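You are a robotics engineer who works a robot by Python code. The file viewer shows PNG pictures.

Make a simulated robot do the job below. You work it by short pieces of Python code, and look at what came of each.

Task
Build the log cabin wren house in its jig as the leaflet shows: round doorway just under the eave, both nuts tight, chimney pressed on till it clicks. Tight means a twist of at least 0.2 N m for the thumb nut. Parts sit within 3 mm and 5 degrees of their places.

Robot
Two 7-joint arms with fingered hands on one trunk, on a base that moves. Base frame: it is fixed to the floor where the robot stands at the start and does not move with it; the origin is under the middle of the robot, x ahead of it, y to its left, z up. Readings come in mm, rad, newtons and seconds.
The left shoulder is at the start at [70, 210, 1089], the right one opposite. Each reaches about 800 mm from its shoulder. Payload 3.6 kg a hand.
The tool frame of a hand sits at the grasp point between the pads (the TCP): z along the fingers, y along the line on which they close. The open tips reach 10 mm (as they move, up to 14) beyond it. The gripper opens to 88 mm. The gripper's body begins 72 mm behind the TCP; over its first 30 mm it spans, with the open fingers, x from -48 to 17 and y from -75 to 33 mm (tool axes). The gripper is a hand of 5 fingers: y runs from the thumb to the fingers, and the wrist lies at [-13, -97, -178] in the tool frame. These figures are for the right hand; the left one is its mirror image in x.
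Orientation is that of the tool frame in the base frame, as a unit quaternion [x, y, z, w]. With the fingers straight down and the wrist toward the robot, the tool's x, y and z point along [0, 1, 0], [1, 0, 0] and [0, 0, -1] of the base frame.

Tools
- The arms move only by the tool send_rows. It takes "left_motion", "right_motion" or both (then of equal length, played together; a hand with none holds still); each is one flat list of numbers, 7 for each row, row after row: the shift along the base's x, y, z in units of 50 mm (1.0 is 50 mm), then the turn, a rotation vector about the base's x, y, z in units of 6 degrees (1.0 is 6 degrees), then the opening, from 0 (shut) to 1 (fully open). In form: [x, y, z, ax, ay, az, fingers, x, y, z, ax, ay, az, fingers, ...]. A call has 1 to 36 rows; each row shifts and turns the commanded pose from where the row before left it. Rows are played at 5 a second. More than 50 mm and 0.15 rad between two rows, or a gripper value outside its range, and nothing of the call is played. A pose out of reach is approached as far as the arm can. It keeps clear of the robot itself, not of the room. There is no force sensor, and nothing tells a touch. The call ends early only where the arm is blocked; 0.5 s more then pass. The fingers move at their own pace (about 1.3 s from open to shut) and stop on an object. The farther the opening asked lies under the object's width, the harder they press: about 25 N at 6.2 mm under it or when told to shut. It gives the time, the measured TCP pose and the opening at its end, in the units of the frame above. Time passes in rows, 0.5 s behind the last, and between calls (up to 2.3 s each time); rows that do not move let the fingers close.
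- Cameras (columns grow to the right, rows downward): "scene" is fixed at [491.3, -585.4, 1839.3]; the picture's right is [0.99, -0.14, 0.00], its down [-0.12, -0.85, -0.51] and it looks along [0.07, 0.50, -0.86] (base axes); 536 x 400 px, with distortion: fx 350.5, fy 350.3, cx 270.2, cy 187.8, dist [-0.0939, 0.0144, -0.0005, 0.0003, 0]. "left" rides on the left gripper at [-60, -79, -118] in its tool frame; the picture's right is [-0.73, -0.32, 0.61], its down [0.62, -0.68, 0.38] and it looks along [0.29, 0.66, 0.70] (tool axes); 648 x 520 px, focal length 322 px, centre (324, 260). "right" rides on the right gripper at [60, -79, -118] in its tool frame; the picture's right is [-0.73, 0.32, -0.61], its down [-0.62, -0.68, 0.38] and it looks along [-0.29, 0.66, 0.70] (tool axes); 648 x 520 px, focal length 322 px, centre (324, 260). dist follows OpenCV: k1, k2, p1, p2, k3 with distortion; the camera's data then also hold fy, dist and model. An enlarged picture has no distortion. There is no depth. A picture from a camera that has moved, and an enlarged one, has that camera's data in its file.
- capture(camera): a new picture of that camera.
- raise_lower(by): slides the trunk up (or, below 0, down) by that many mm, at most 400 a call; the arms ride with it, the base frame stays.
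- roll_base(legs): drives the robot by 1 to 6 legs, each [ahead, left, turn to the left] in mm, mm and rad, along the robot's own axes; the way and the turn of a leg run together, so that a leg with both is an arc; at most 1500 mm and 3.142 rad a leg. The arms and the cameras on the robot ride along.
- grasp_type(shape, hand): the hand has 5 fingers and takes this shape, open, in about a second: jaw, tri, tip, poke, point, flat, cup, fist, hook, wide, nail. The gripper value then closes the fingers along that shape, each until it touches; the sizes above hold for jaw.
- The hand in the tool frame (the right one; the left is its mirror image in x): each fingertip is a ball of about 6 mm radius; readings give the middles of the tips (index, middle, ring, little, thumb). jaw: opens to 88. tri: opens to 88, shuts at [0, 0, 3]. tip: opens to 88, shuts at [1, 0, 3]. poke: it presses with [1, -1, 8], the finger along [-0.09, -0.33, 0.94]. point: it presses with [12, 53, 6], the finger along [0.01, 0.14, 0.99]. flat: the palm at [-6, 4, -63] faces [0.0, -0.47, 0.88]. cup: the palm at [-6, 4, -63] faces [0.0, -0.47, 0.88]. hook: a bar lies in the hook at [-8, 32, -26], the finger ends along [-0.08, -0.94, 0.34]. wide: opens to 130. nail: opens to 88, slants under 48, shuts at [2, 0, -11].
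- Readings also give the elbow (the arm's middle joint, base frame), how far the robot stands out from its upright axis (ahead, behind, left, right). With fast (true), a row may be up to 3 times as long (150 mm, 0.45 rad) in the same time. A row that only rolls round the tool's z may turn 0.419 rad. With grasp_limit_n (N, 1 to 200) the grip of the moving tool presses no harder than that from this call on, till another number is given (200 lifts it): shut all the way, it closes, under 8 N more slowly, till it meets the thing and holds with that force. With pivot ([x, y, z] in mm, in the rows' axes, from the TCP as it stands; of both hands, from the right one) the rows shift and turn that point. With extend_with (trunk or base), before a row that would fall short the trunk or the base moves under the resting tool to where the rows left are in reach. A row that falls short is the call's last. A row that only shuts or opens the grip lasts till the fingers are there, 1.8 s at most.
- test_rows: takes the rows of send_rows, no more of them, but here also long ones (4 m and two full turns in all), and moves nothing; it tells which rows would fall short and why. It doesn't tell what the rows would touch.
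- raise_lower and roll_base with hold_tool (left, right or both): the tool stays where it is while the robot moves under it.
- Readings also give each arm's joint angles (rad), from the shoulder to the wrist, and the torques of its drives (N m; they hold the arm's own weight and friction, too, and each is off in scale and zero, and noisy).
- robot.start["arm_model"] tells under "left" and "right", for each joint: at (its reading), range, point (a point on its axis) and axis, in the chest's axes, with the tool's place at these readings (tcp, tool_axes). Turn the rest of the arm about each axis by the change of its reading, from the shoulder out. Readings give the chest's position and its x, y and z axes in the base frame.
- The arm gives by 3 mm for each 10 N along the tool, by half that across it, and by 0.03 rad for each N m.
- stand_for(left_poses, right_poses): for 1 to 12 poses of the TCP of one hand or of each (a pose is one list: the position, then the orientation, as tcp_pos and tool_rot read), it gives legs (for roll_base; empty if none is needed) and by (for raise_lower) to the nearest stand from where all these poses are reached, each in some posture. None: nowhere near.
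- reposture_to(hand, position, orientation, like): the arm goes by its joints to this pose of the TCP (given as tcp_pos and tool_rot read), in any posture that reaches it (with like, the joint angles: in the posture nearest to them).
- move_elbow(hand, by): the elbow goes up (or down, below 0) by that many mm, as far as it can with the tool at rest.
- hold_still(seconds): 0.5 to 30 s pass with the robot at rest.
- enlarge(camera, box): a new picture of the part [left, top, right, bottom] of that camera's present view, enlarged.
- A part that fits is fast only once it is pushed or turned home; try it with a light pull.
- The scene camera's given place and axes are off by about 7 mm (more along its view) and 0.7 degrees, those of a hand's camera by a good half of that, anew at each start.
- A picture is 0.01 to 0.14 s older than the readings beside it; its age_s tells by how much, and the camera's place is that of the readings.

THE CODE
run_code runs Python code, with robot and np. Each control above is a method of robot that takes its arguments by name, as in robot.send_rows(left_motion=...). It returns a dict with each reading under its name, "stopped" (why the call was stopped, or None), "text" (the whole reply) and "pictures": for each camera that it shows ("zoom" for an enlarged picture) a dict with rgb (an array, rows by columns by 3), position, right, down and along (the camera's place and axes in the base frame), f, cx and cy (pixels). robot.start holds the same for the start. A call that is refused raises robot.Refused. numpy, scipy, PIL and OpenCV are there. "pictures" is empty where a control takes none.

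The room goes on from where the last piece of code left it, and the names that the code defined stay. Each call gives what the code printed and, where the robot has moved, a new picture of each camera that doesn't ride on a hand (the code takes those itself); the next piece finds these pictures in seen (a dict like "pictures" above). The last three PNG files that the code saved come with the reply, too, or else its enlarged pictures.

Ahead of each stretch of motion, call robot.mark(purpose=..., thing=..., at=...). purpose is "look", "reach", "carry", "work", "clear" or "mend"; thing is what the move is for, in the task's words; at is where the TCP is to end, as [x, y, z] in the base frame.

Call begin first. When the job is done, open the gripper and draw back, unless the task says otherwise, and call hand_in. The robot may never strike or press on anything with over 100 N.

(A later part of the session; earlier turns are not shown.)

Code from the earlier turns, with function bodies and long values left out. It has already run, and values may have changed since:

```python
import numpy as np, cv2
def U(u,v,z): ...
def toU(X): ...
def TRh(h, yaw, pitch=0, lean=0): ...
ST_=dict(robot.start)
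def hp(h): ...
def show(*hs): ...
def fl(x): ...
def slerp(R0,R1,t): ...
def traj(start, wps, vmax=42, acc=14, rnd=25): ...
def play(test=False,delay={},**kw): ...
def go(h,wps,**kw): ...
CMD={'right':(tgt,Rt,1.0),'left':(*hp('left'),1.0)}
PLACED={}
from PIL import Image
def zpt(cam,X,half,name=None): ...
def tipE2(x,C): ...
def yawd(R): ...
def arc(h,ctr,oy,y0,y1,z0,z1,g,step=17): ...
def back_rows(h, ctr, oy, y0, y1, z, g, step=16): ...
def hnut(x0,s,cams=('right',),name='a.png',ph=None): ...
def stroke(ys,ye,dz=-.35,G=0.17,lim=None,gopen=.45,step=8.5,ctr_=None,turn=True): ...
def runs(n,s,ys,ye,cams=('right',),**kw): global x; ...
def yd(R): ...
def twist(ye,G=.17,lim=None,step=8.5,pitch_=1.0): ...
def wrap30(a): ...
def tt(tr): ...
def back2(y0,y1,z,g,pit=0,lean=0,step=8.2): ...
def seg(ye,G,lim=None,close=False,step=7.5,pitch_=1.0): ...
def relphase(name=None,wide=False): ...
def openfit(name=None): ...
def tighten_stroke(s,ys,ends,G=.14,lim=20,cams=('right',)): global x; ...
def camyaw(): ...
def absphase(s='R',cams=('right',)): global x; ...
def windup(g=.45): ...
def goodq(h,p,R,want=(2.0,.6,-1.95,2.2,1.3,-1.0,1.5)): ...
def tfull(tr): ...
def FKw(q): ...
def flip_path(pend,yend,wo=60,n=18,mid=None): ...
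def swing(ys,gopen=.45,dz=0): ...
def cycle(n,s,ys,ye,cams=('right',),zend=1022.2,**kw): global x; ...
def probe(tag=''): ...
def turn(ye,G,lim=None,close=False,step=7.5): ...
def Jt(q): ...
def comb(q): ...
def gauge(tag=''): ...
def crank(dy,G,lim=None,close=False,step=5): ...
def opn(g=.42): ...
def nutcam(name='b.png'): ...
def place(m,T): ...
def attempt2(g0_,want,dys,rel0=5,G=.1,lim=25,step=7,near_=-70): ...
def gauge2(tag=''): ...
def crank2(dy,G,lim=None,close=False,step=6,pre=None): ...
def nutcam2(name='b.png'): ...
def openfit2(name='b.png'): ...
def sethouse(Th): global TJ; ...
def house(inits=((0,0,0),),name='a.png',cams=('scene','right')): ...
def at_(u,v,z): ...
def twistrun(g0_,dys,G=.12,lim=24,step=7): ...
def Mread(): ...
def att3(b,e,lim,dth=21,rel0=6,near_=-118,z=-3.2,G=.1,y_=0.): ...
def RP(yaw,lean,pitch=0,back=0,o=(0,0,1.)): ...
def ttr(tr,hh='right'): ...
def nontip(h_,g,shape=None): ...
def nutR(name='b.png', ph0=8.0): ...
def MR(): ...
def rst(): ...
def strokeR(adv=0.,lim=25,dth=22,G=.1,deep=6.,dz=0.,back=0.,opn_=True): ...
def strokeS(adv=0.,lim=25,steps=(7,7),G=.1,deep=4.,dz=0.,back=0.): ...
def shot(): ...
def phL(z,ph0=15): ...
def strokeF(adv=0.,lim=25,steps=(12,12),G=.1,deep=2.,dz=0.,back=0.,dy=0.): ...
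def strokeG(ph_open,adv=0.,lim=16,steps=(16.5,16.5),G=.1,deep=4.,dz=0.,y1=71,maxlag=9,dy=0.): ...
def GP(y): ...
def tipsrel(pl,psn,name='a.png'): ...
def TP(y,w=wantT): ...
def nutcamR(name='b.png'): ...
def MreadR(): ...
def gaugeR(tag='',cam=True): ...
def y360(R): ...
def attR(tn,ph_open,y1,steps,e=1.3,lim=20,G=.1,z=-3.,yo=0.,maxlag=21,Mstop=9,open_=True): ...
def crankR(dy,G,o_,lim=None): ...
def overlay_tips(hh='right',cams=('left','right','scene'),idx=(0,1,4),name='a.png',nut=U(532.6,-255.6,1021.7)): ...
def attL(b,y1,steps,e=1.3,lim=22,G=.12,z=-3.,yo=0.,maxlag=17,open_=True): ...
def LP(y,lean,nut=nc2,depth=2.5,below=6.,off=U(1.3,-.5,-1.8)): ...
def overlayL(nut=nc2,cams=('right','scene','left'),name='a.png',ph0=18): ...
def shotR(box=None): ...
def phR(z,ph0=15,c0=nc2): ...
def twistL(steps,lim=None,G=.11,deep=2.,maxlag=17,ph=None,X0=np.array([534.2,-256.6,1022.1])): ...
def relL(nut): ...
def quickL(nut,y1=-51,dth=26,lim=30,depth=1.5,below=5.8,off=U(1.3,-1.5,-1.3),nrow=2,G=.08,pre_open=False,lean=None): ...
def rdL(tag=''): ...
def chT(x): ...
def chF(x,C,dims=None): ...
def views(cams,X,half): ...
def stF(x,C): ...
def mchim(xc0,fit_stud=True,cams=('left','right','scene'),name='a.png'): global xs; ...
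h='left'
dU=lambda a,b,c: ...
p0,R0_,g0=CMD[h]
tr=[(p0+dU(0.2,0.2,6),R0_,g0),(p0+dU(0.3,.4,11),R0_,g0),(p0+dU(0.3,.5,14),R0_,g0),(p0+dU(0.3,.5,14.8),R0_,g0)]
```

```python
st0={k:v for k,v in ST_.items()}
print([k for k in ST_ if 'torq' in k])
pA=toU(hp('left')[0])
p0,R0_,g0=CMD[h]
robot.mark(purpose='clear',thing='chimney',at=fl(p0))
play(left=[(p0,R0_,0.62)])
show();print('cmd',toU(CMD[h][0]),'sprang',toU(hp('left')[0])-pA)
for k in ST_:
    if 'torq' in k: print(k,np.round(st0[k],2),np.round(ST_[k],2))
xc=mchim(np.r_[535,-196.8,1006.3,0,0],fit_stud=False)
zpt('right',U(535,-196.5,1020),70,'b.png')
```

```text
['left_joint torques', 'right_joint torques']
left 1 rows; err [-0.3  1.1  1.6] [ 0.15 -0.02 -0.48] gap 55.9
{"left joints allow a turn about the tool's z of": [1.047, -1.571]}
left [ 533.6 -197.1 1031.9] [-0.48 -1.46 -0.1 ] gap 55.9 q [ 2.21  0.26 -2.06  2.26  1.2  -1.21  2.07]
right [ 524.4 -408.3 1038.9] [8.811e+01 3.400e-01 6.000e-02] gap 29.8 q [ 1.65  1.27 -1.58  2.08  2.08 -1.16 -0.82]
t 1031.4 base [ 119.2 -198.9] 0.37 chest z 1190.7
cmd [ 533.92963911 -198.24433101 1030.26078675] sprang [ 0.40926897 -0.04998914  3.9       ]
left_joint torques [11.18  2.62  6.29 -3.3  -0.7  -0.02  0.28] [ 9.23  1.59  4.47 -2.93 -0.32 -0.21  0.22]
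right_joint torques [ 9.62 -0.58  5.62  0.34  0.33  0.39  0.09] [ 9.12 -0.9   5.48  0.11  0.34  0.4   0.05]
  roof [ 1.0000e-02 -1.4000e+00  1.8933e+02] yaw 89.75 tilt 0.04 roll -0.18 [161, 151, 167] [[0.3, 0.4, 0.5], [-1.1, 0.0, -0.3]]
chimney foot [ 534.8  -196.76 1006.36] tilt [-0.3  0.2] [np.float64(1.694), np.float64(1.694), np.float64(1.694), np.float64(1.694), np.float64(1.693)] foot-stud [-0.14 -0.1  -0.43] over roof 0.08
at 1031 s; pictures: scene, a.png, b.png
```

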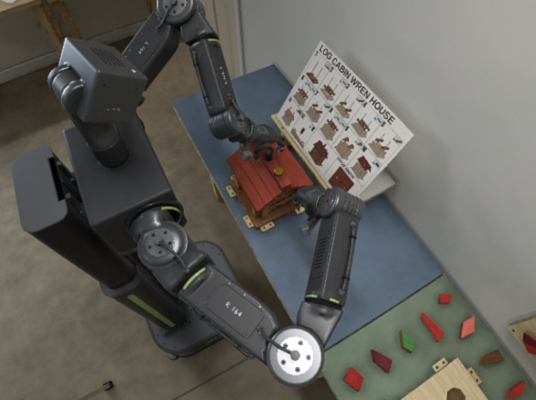

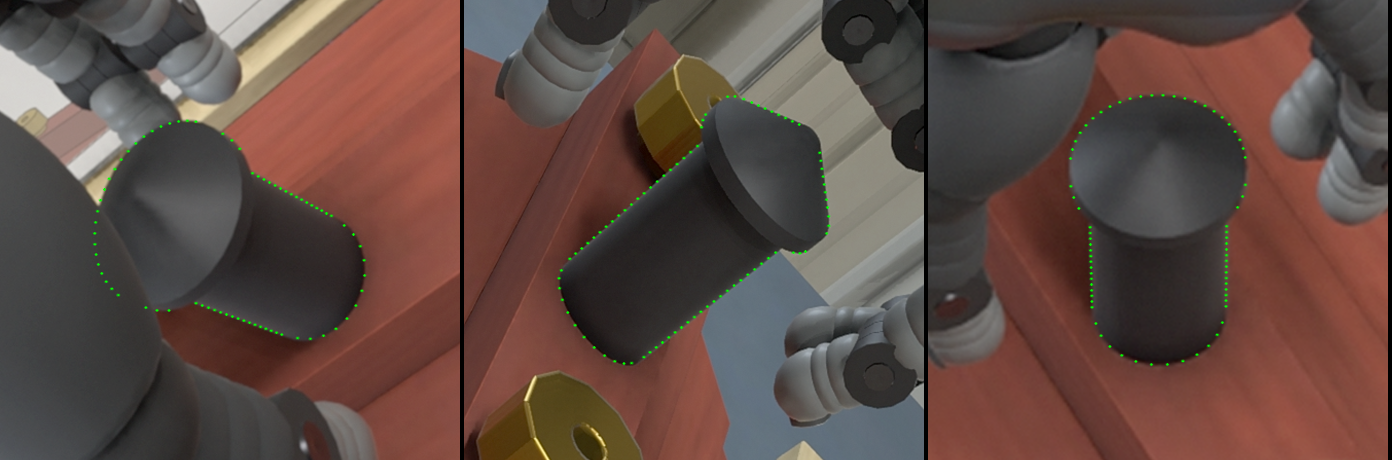

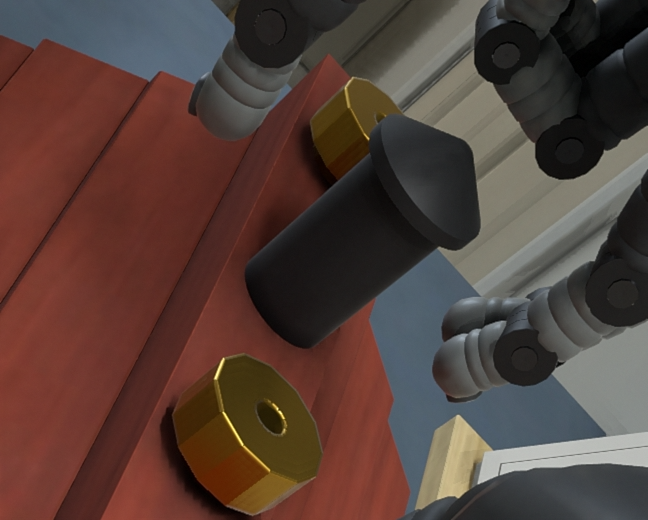

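```python
r=robot.capture(camera='scene')
print(r['text'][:600])
show()
print({k:(toU(v[0]).round(1),v[2]) for k,v in CMD.items()})
import dis
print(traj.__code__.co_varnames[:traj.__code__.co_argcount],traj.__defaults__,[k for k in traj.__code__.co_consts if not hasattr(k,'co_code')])
pL,RL,gL=CMD['left'];pR,RR,gR=CMD['right']
trL=go('left',[(pL+dU(0,0,50),RL,0.7,25),(U(490,-110,1110),RL,1.0,40),(U(420,30,1110),RL,1.0,45)])
trR=go('right',[(U(500,-430,1075),RR,0.7,30),(U(430,-450,1100),RR,1.0,40)])
print(len(trL),len(trR))
for t in trL:print(toU(t[0]).round(0),round(t[2],2))
print(ttr(trL,'left'));print(ttr(trR,'right'))
zpt('scene',U(535,-196.5,900),70,'a.png')
```

```text
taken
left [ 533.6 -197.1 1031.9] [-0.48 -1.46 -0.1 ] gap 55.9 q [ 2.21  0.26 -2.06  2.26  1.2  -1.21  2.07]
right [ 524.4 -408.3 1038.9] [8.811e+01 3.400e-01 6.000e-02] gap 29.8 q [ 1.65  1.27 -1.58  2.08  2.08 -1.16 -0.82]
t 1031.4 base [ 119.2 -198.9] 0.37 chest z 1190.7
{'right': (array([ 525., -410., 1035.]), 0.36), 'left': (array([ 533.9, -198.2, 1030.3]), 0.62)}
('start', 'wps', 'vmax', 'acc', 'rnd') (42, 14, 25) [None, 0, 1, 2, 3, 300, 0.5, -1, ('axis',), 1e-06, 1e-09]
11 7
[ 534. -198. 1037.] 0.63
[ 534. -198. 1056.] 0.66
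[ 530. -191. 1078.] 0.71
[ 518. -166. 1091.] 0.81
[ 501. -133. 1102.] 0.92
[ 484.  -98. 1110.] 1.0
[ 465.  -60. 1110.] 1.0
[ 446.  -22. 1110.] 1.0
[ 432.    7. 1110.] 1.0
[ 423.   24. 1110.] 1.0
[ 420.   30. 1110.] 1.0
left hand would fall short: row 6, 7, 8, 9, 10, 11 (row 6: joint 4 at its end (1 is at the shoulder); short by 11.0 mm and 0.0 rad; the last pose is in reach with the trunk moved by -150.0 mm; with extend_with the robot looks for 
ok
at 1031 s; pictures: scene, a.png
```

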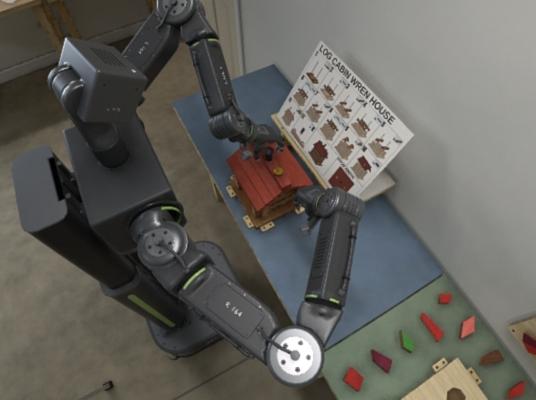

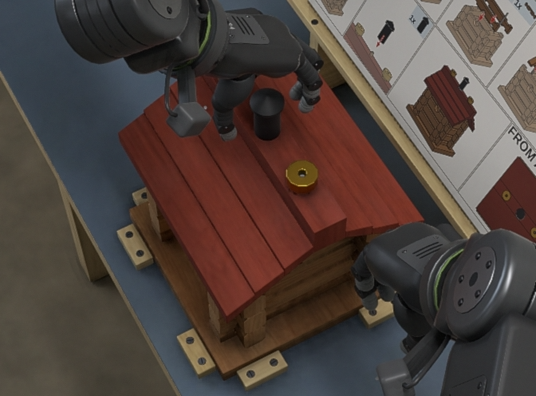

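```python
cands={}
for (u,v,z,yw) in [(520,0,1090,0),(500,20,1080,0),(500,20,1090,-30),(480,20,1085,-45),(520,20,1095,-40),(500,0,1090,-60)]:
    R=TRh('left',yw,0,0)
    Rm=slerp(RL,R,.3) if False else RL
    tr=go('left',[(pL+dU(0,0,58),RL,0.7,25),(U(u,v,z),R,1.0,42)])
    cands[(u,v,z,yw)]=tr
    print((u,v,z,yw),len(tr),ttr(tr,'left')[:140])
Image.new('RGB',(8,8)).save('a.png')
```

```text
(520, 0, 1090, 0) 10 ok
(500, 20, 1080, 0) 10 left hand would fall short: row 7, 8, 9 (row 7: joint 4 at its end (1 is at the shoulder); short by 21.0 mm and 0.0 rad; the last pose is in
(500, 20, 1090, -30) 10 ok
(480, 20, 1085, -45) 11 ok
(520, 20, 1095, -40) 10 ok
(500, 0, 1090, -60) 13 ok
at 1031 s; pictures: scene, a.png
```

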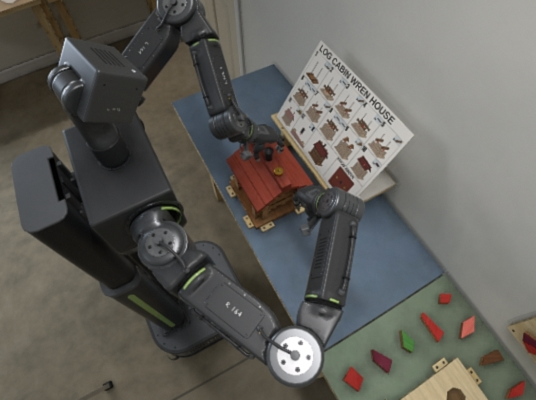

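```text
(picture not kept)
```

```python
trL=cands[(480,20,1085,-45)]
trR=go('right',[(U(440,-450,1085),RR,1.0,22)])
print(len(trL),len(trR),ttr(trR,'right'))
robot.mark(purpose='clear',thing='chimney',at=fl(trL[-1][0]))
play(left=trL,right=trR)
show()
pl=robot.capture(camera='left')['pictures']['left'];pr=robot.capture(camera='right')['pictures']['right']
Image.fromarray(np.hstack([pl['rgb'],pr['rgb']])).save('b.png')
zpt('scene',U(535,-196.5,920),70,'c.png')
Th=house([(0,0,0)],cams=('scene','right','left'))
```

```text
11 7 ok
left 11 rows; err [-2.   1.5  2.1] [ 0.02 -0.11  0.08] gap 82.4
right 11 rows; err [-2.1  3.1  4.3] [-0.34  0.07  0.23] gap 81.5
{"left joints allow a turn about the tool's z of": [1.571, -0.175], "right joints allow a turn about the tool's z of": [0.524, -0.175]}
left [ 478.    21.5 1087.1] [-44.92  -0.06   0.1 ] gap 82.4 q [ 2.42  1.51 -2.12  2.46  1.72 -1.09  0.18]
right [ 437.9 -446.9 1089.3] [8.823e+01 3.400e-01 6.000e-02] gap 81.5 q [ 1.74  1.57 -1.45  2.3   2.22 -1.33 -0.79]
t 1034.7 base [ 119.2 -198.9] 0.37 chest z 1190.7
[839] house [ 1.09 -1.05  0.48] yaw,tilt,roll [-0.35  0.15  0.23]
  corners FR FL BR BL [[0.4, -0.4, 0.3], [1.7, -0.4, 1.1], [0.5, -1.6, -0.2], [1.7, -1.6, 0.6]]
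at 1040 s; pictures: scene, b.png, c.png, a.png
```

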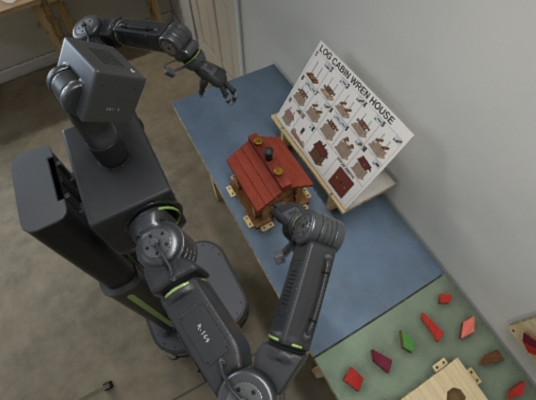

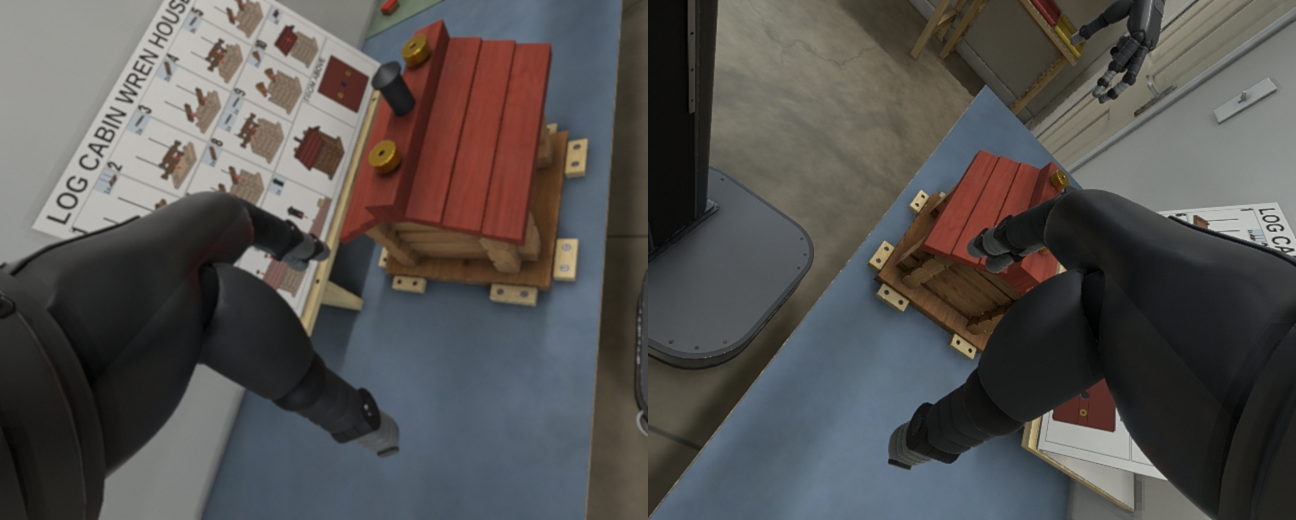

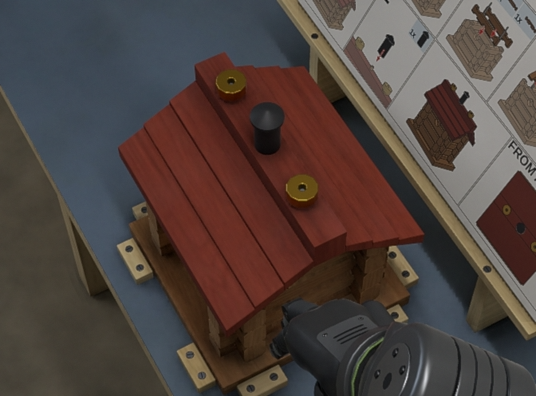

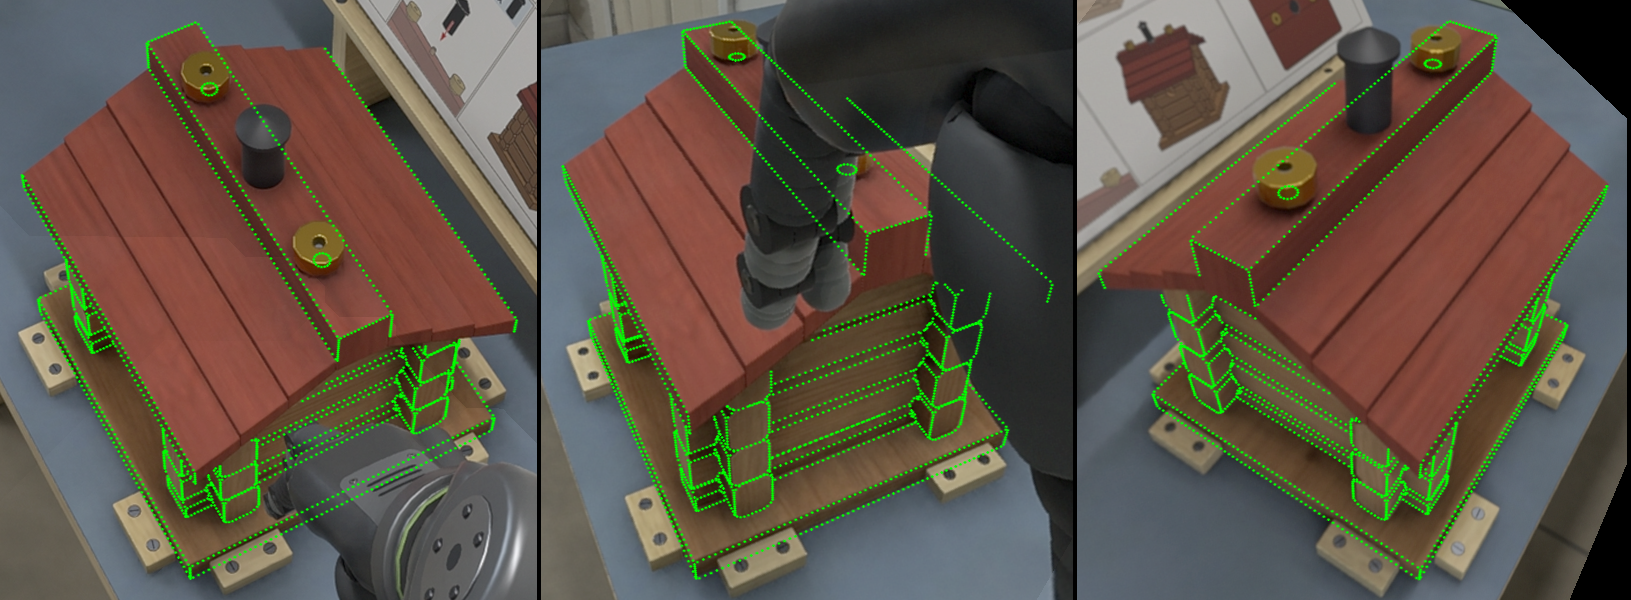

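```python
a=robot.enlarge(camera='scene',box=[280,95,400,205])['pictures']['zoom']['rgb']
b=robot.enlarge(camera='left',box=[270,40,390,200])['pictures']['zoom']['rgb']
c=robot.enlarge(camera='scene',box=[160,50,460,350])['pictures']['zoom']['rgb']
Image.fromarray(a).resize((a.shape[1]*2,a.shape[0]*2),Image.LANCZOS).save('a.png')
Image.fromarray(b).resize((b.shape[1]*2,b.shape[0]*2),Image.LANCZOS).save('b.png')
Image.fromarray(c).resize((c.shape[1]*2,c.shape[0]*2),Image.LANCZOS).save('c.png')
print({k:np.round(toU((Th@v)[:3,3]),1) if False else np.round(v[:3,3],1) for k,v in PLACED.items()})
```

```text
{'P2': array([513.2, -11. , 847.5]), 'P4': array([627.7,  31.7, 847.3]), 'B1': array([590.5, -46.4, 862.1]), 'B5': array([547.8,  67. , 862.1]), 'P5': array([512.6, -11.1, 877.3]), 'P1': array([626.4,  31.4, 877.3]), 'B2': array([547.3,  66.9, 892.1]), 'B3': array([591.1, -46.5, 891.9]), 'DL': array([513. , -12.1, 907.8]), 'P3': array([627.7,  31.7, 907.5]), 'B6': array([549.4,  67.3, 922.1]), 'B4': array([592. , -46.9, 922.5]), 'DU': array([513.5, -12.3, 937.6]), 'P6': array([628.1,  31.9, 937.1]), 'GL': array([549.4,  66.7, 974.5]), 'GR': array([591.6, -47.6, 974.7]), 'roof': array([ 569.8,    9.3, 1006.4])}
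at 1043 s; pictures: a.png, b.png, c.png
```

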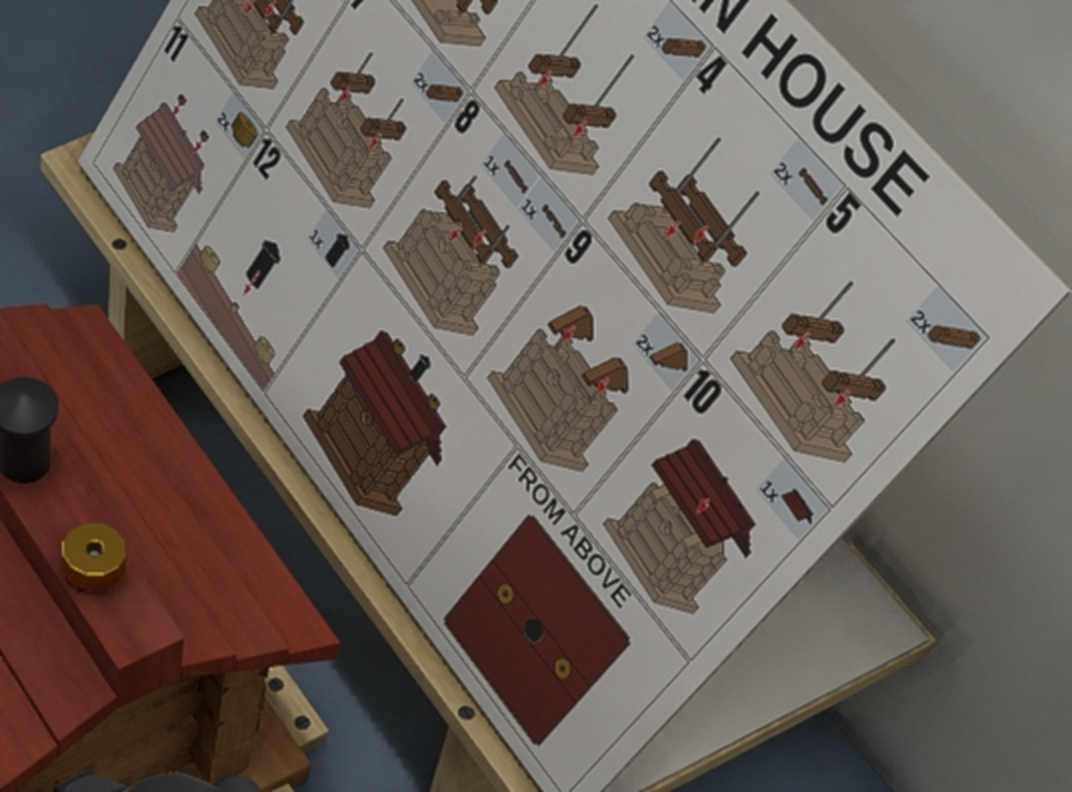

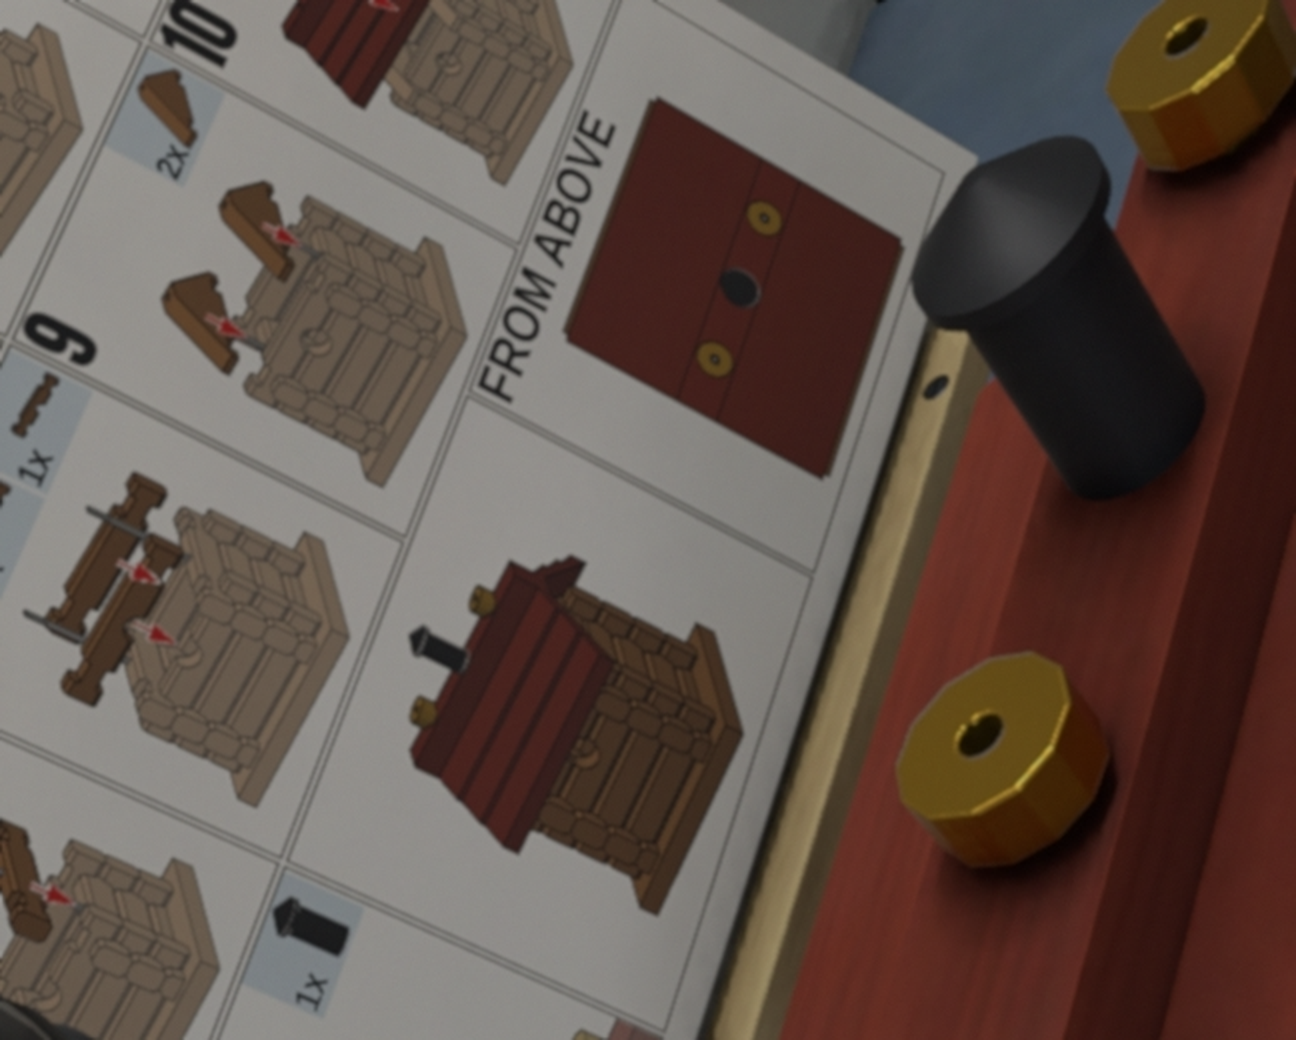

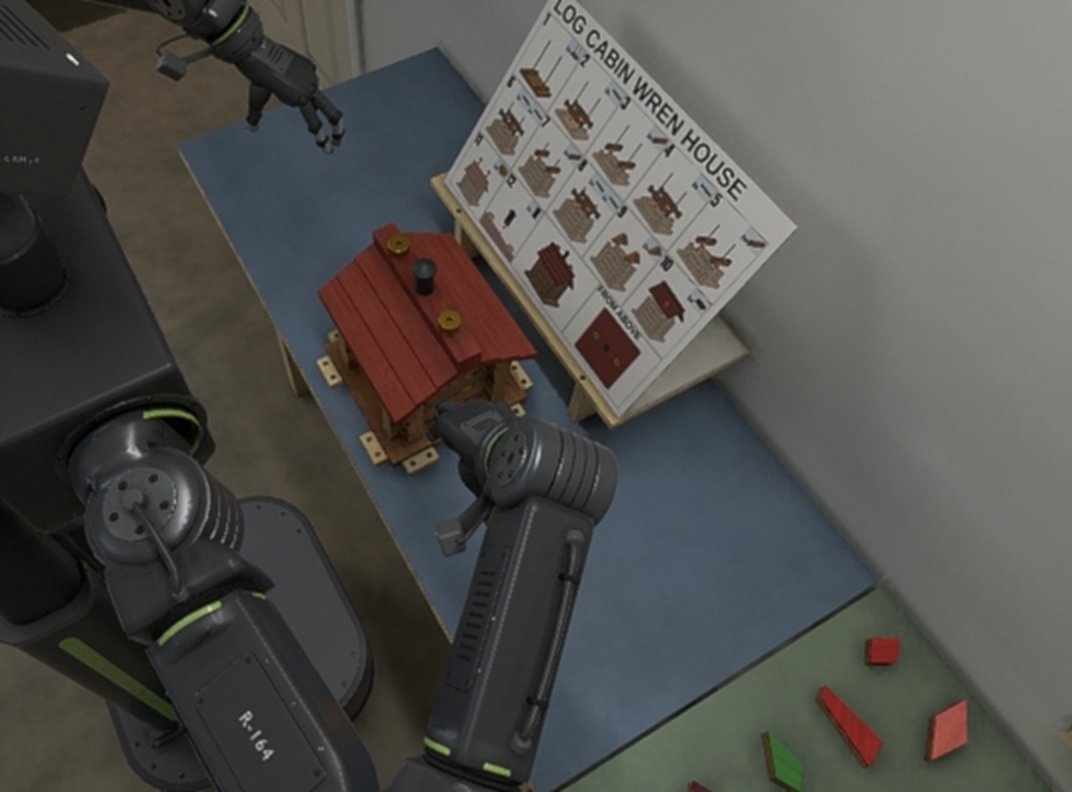

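Request:
hand_in()

```text
Handed in.
```

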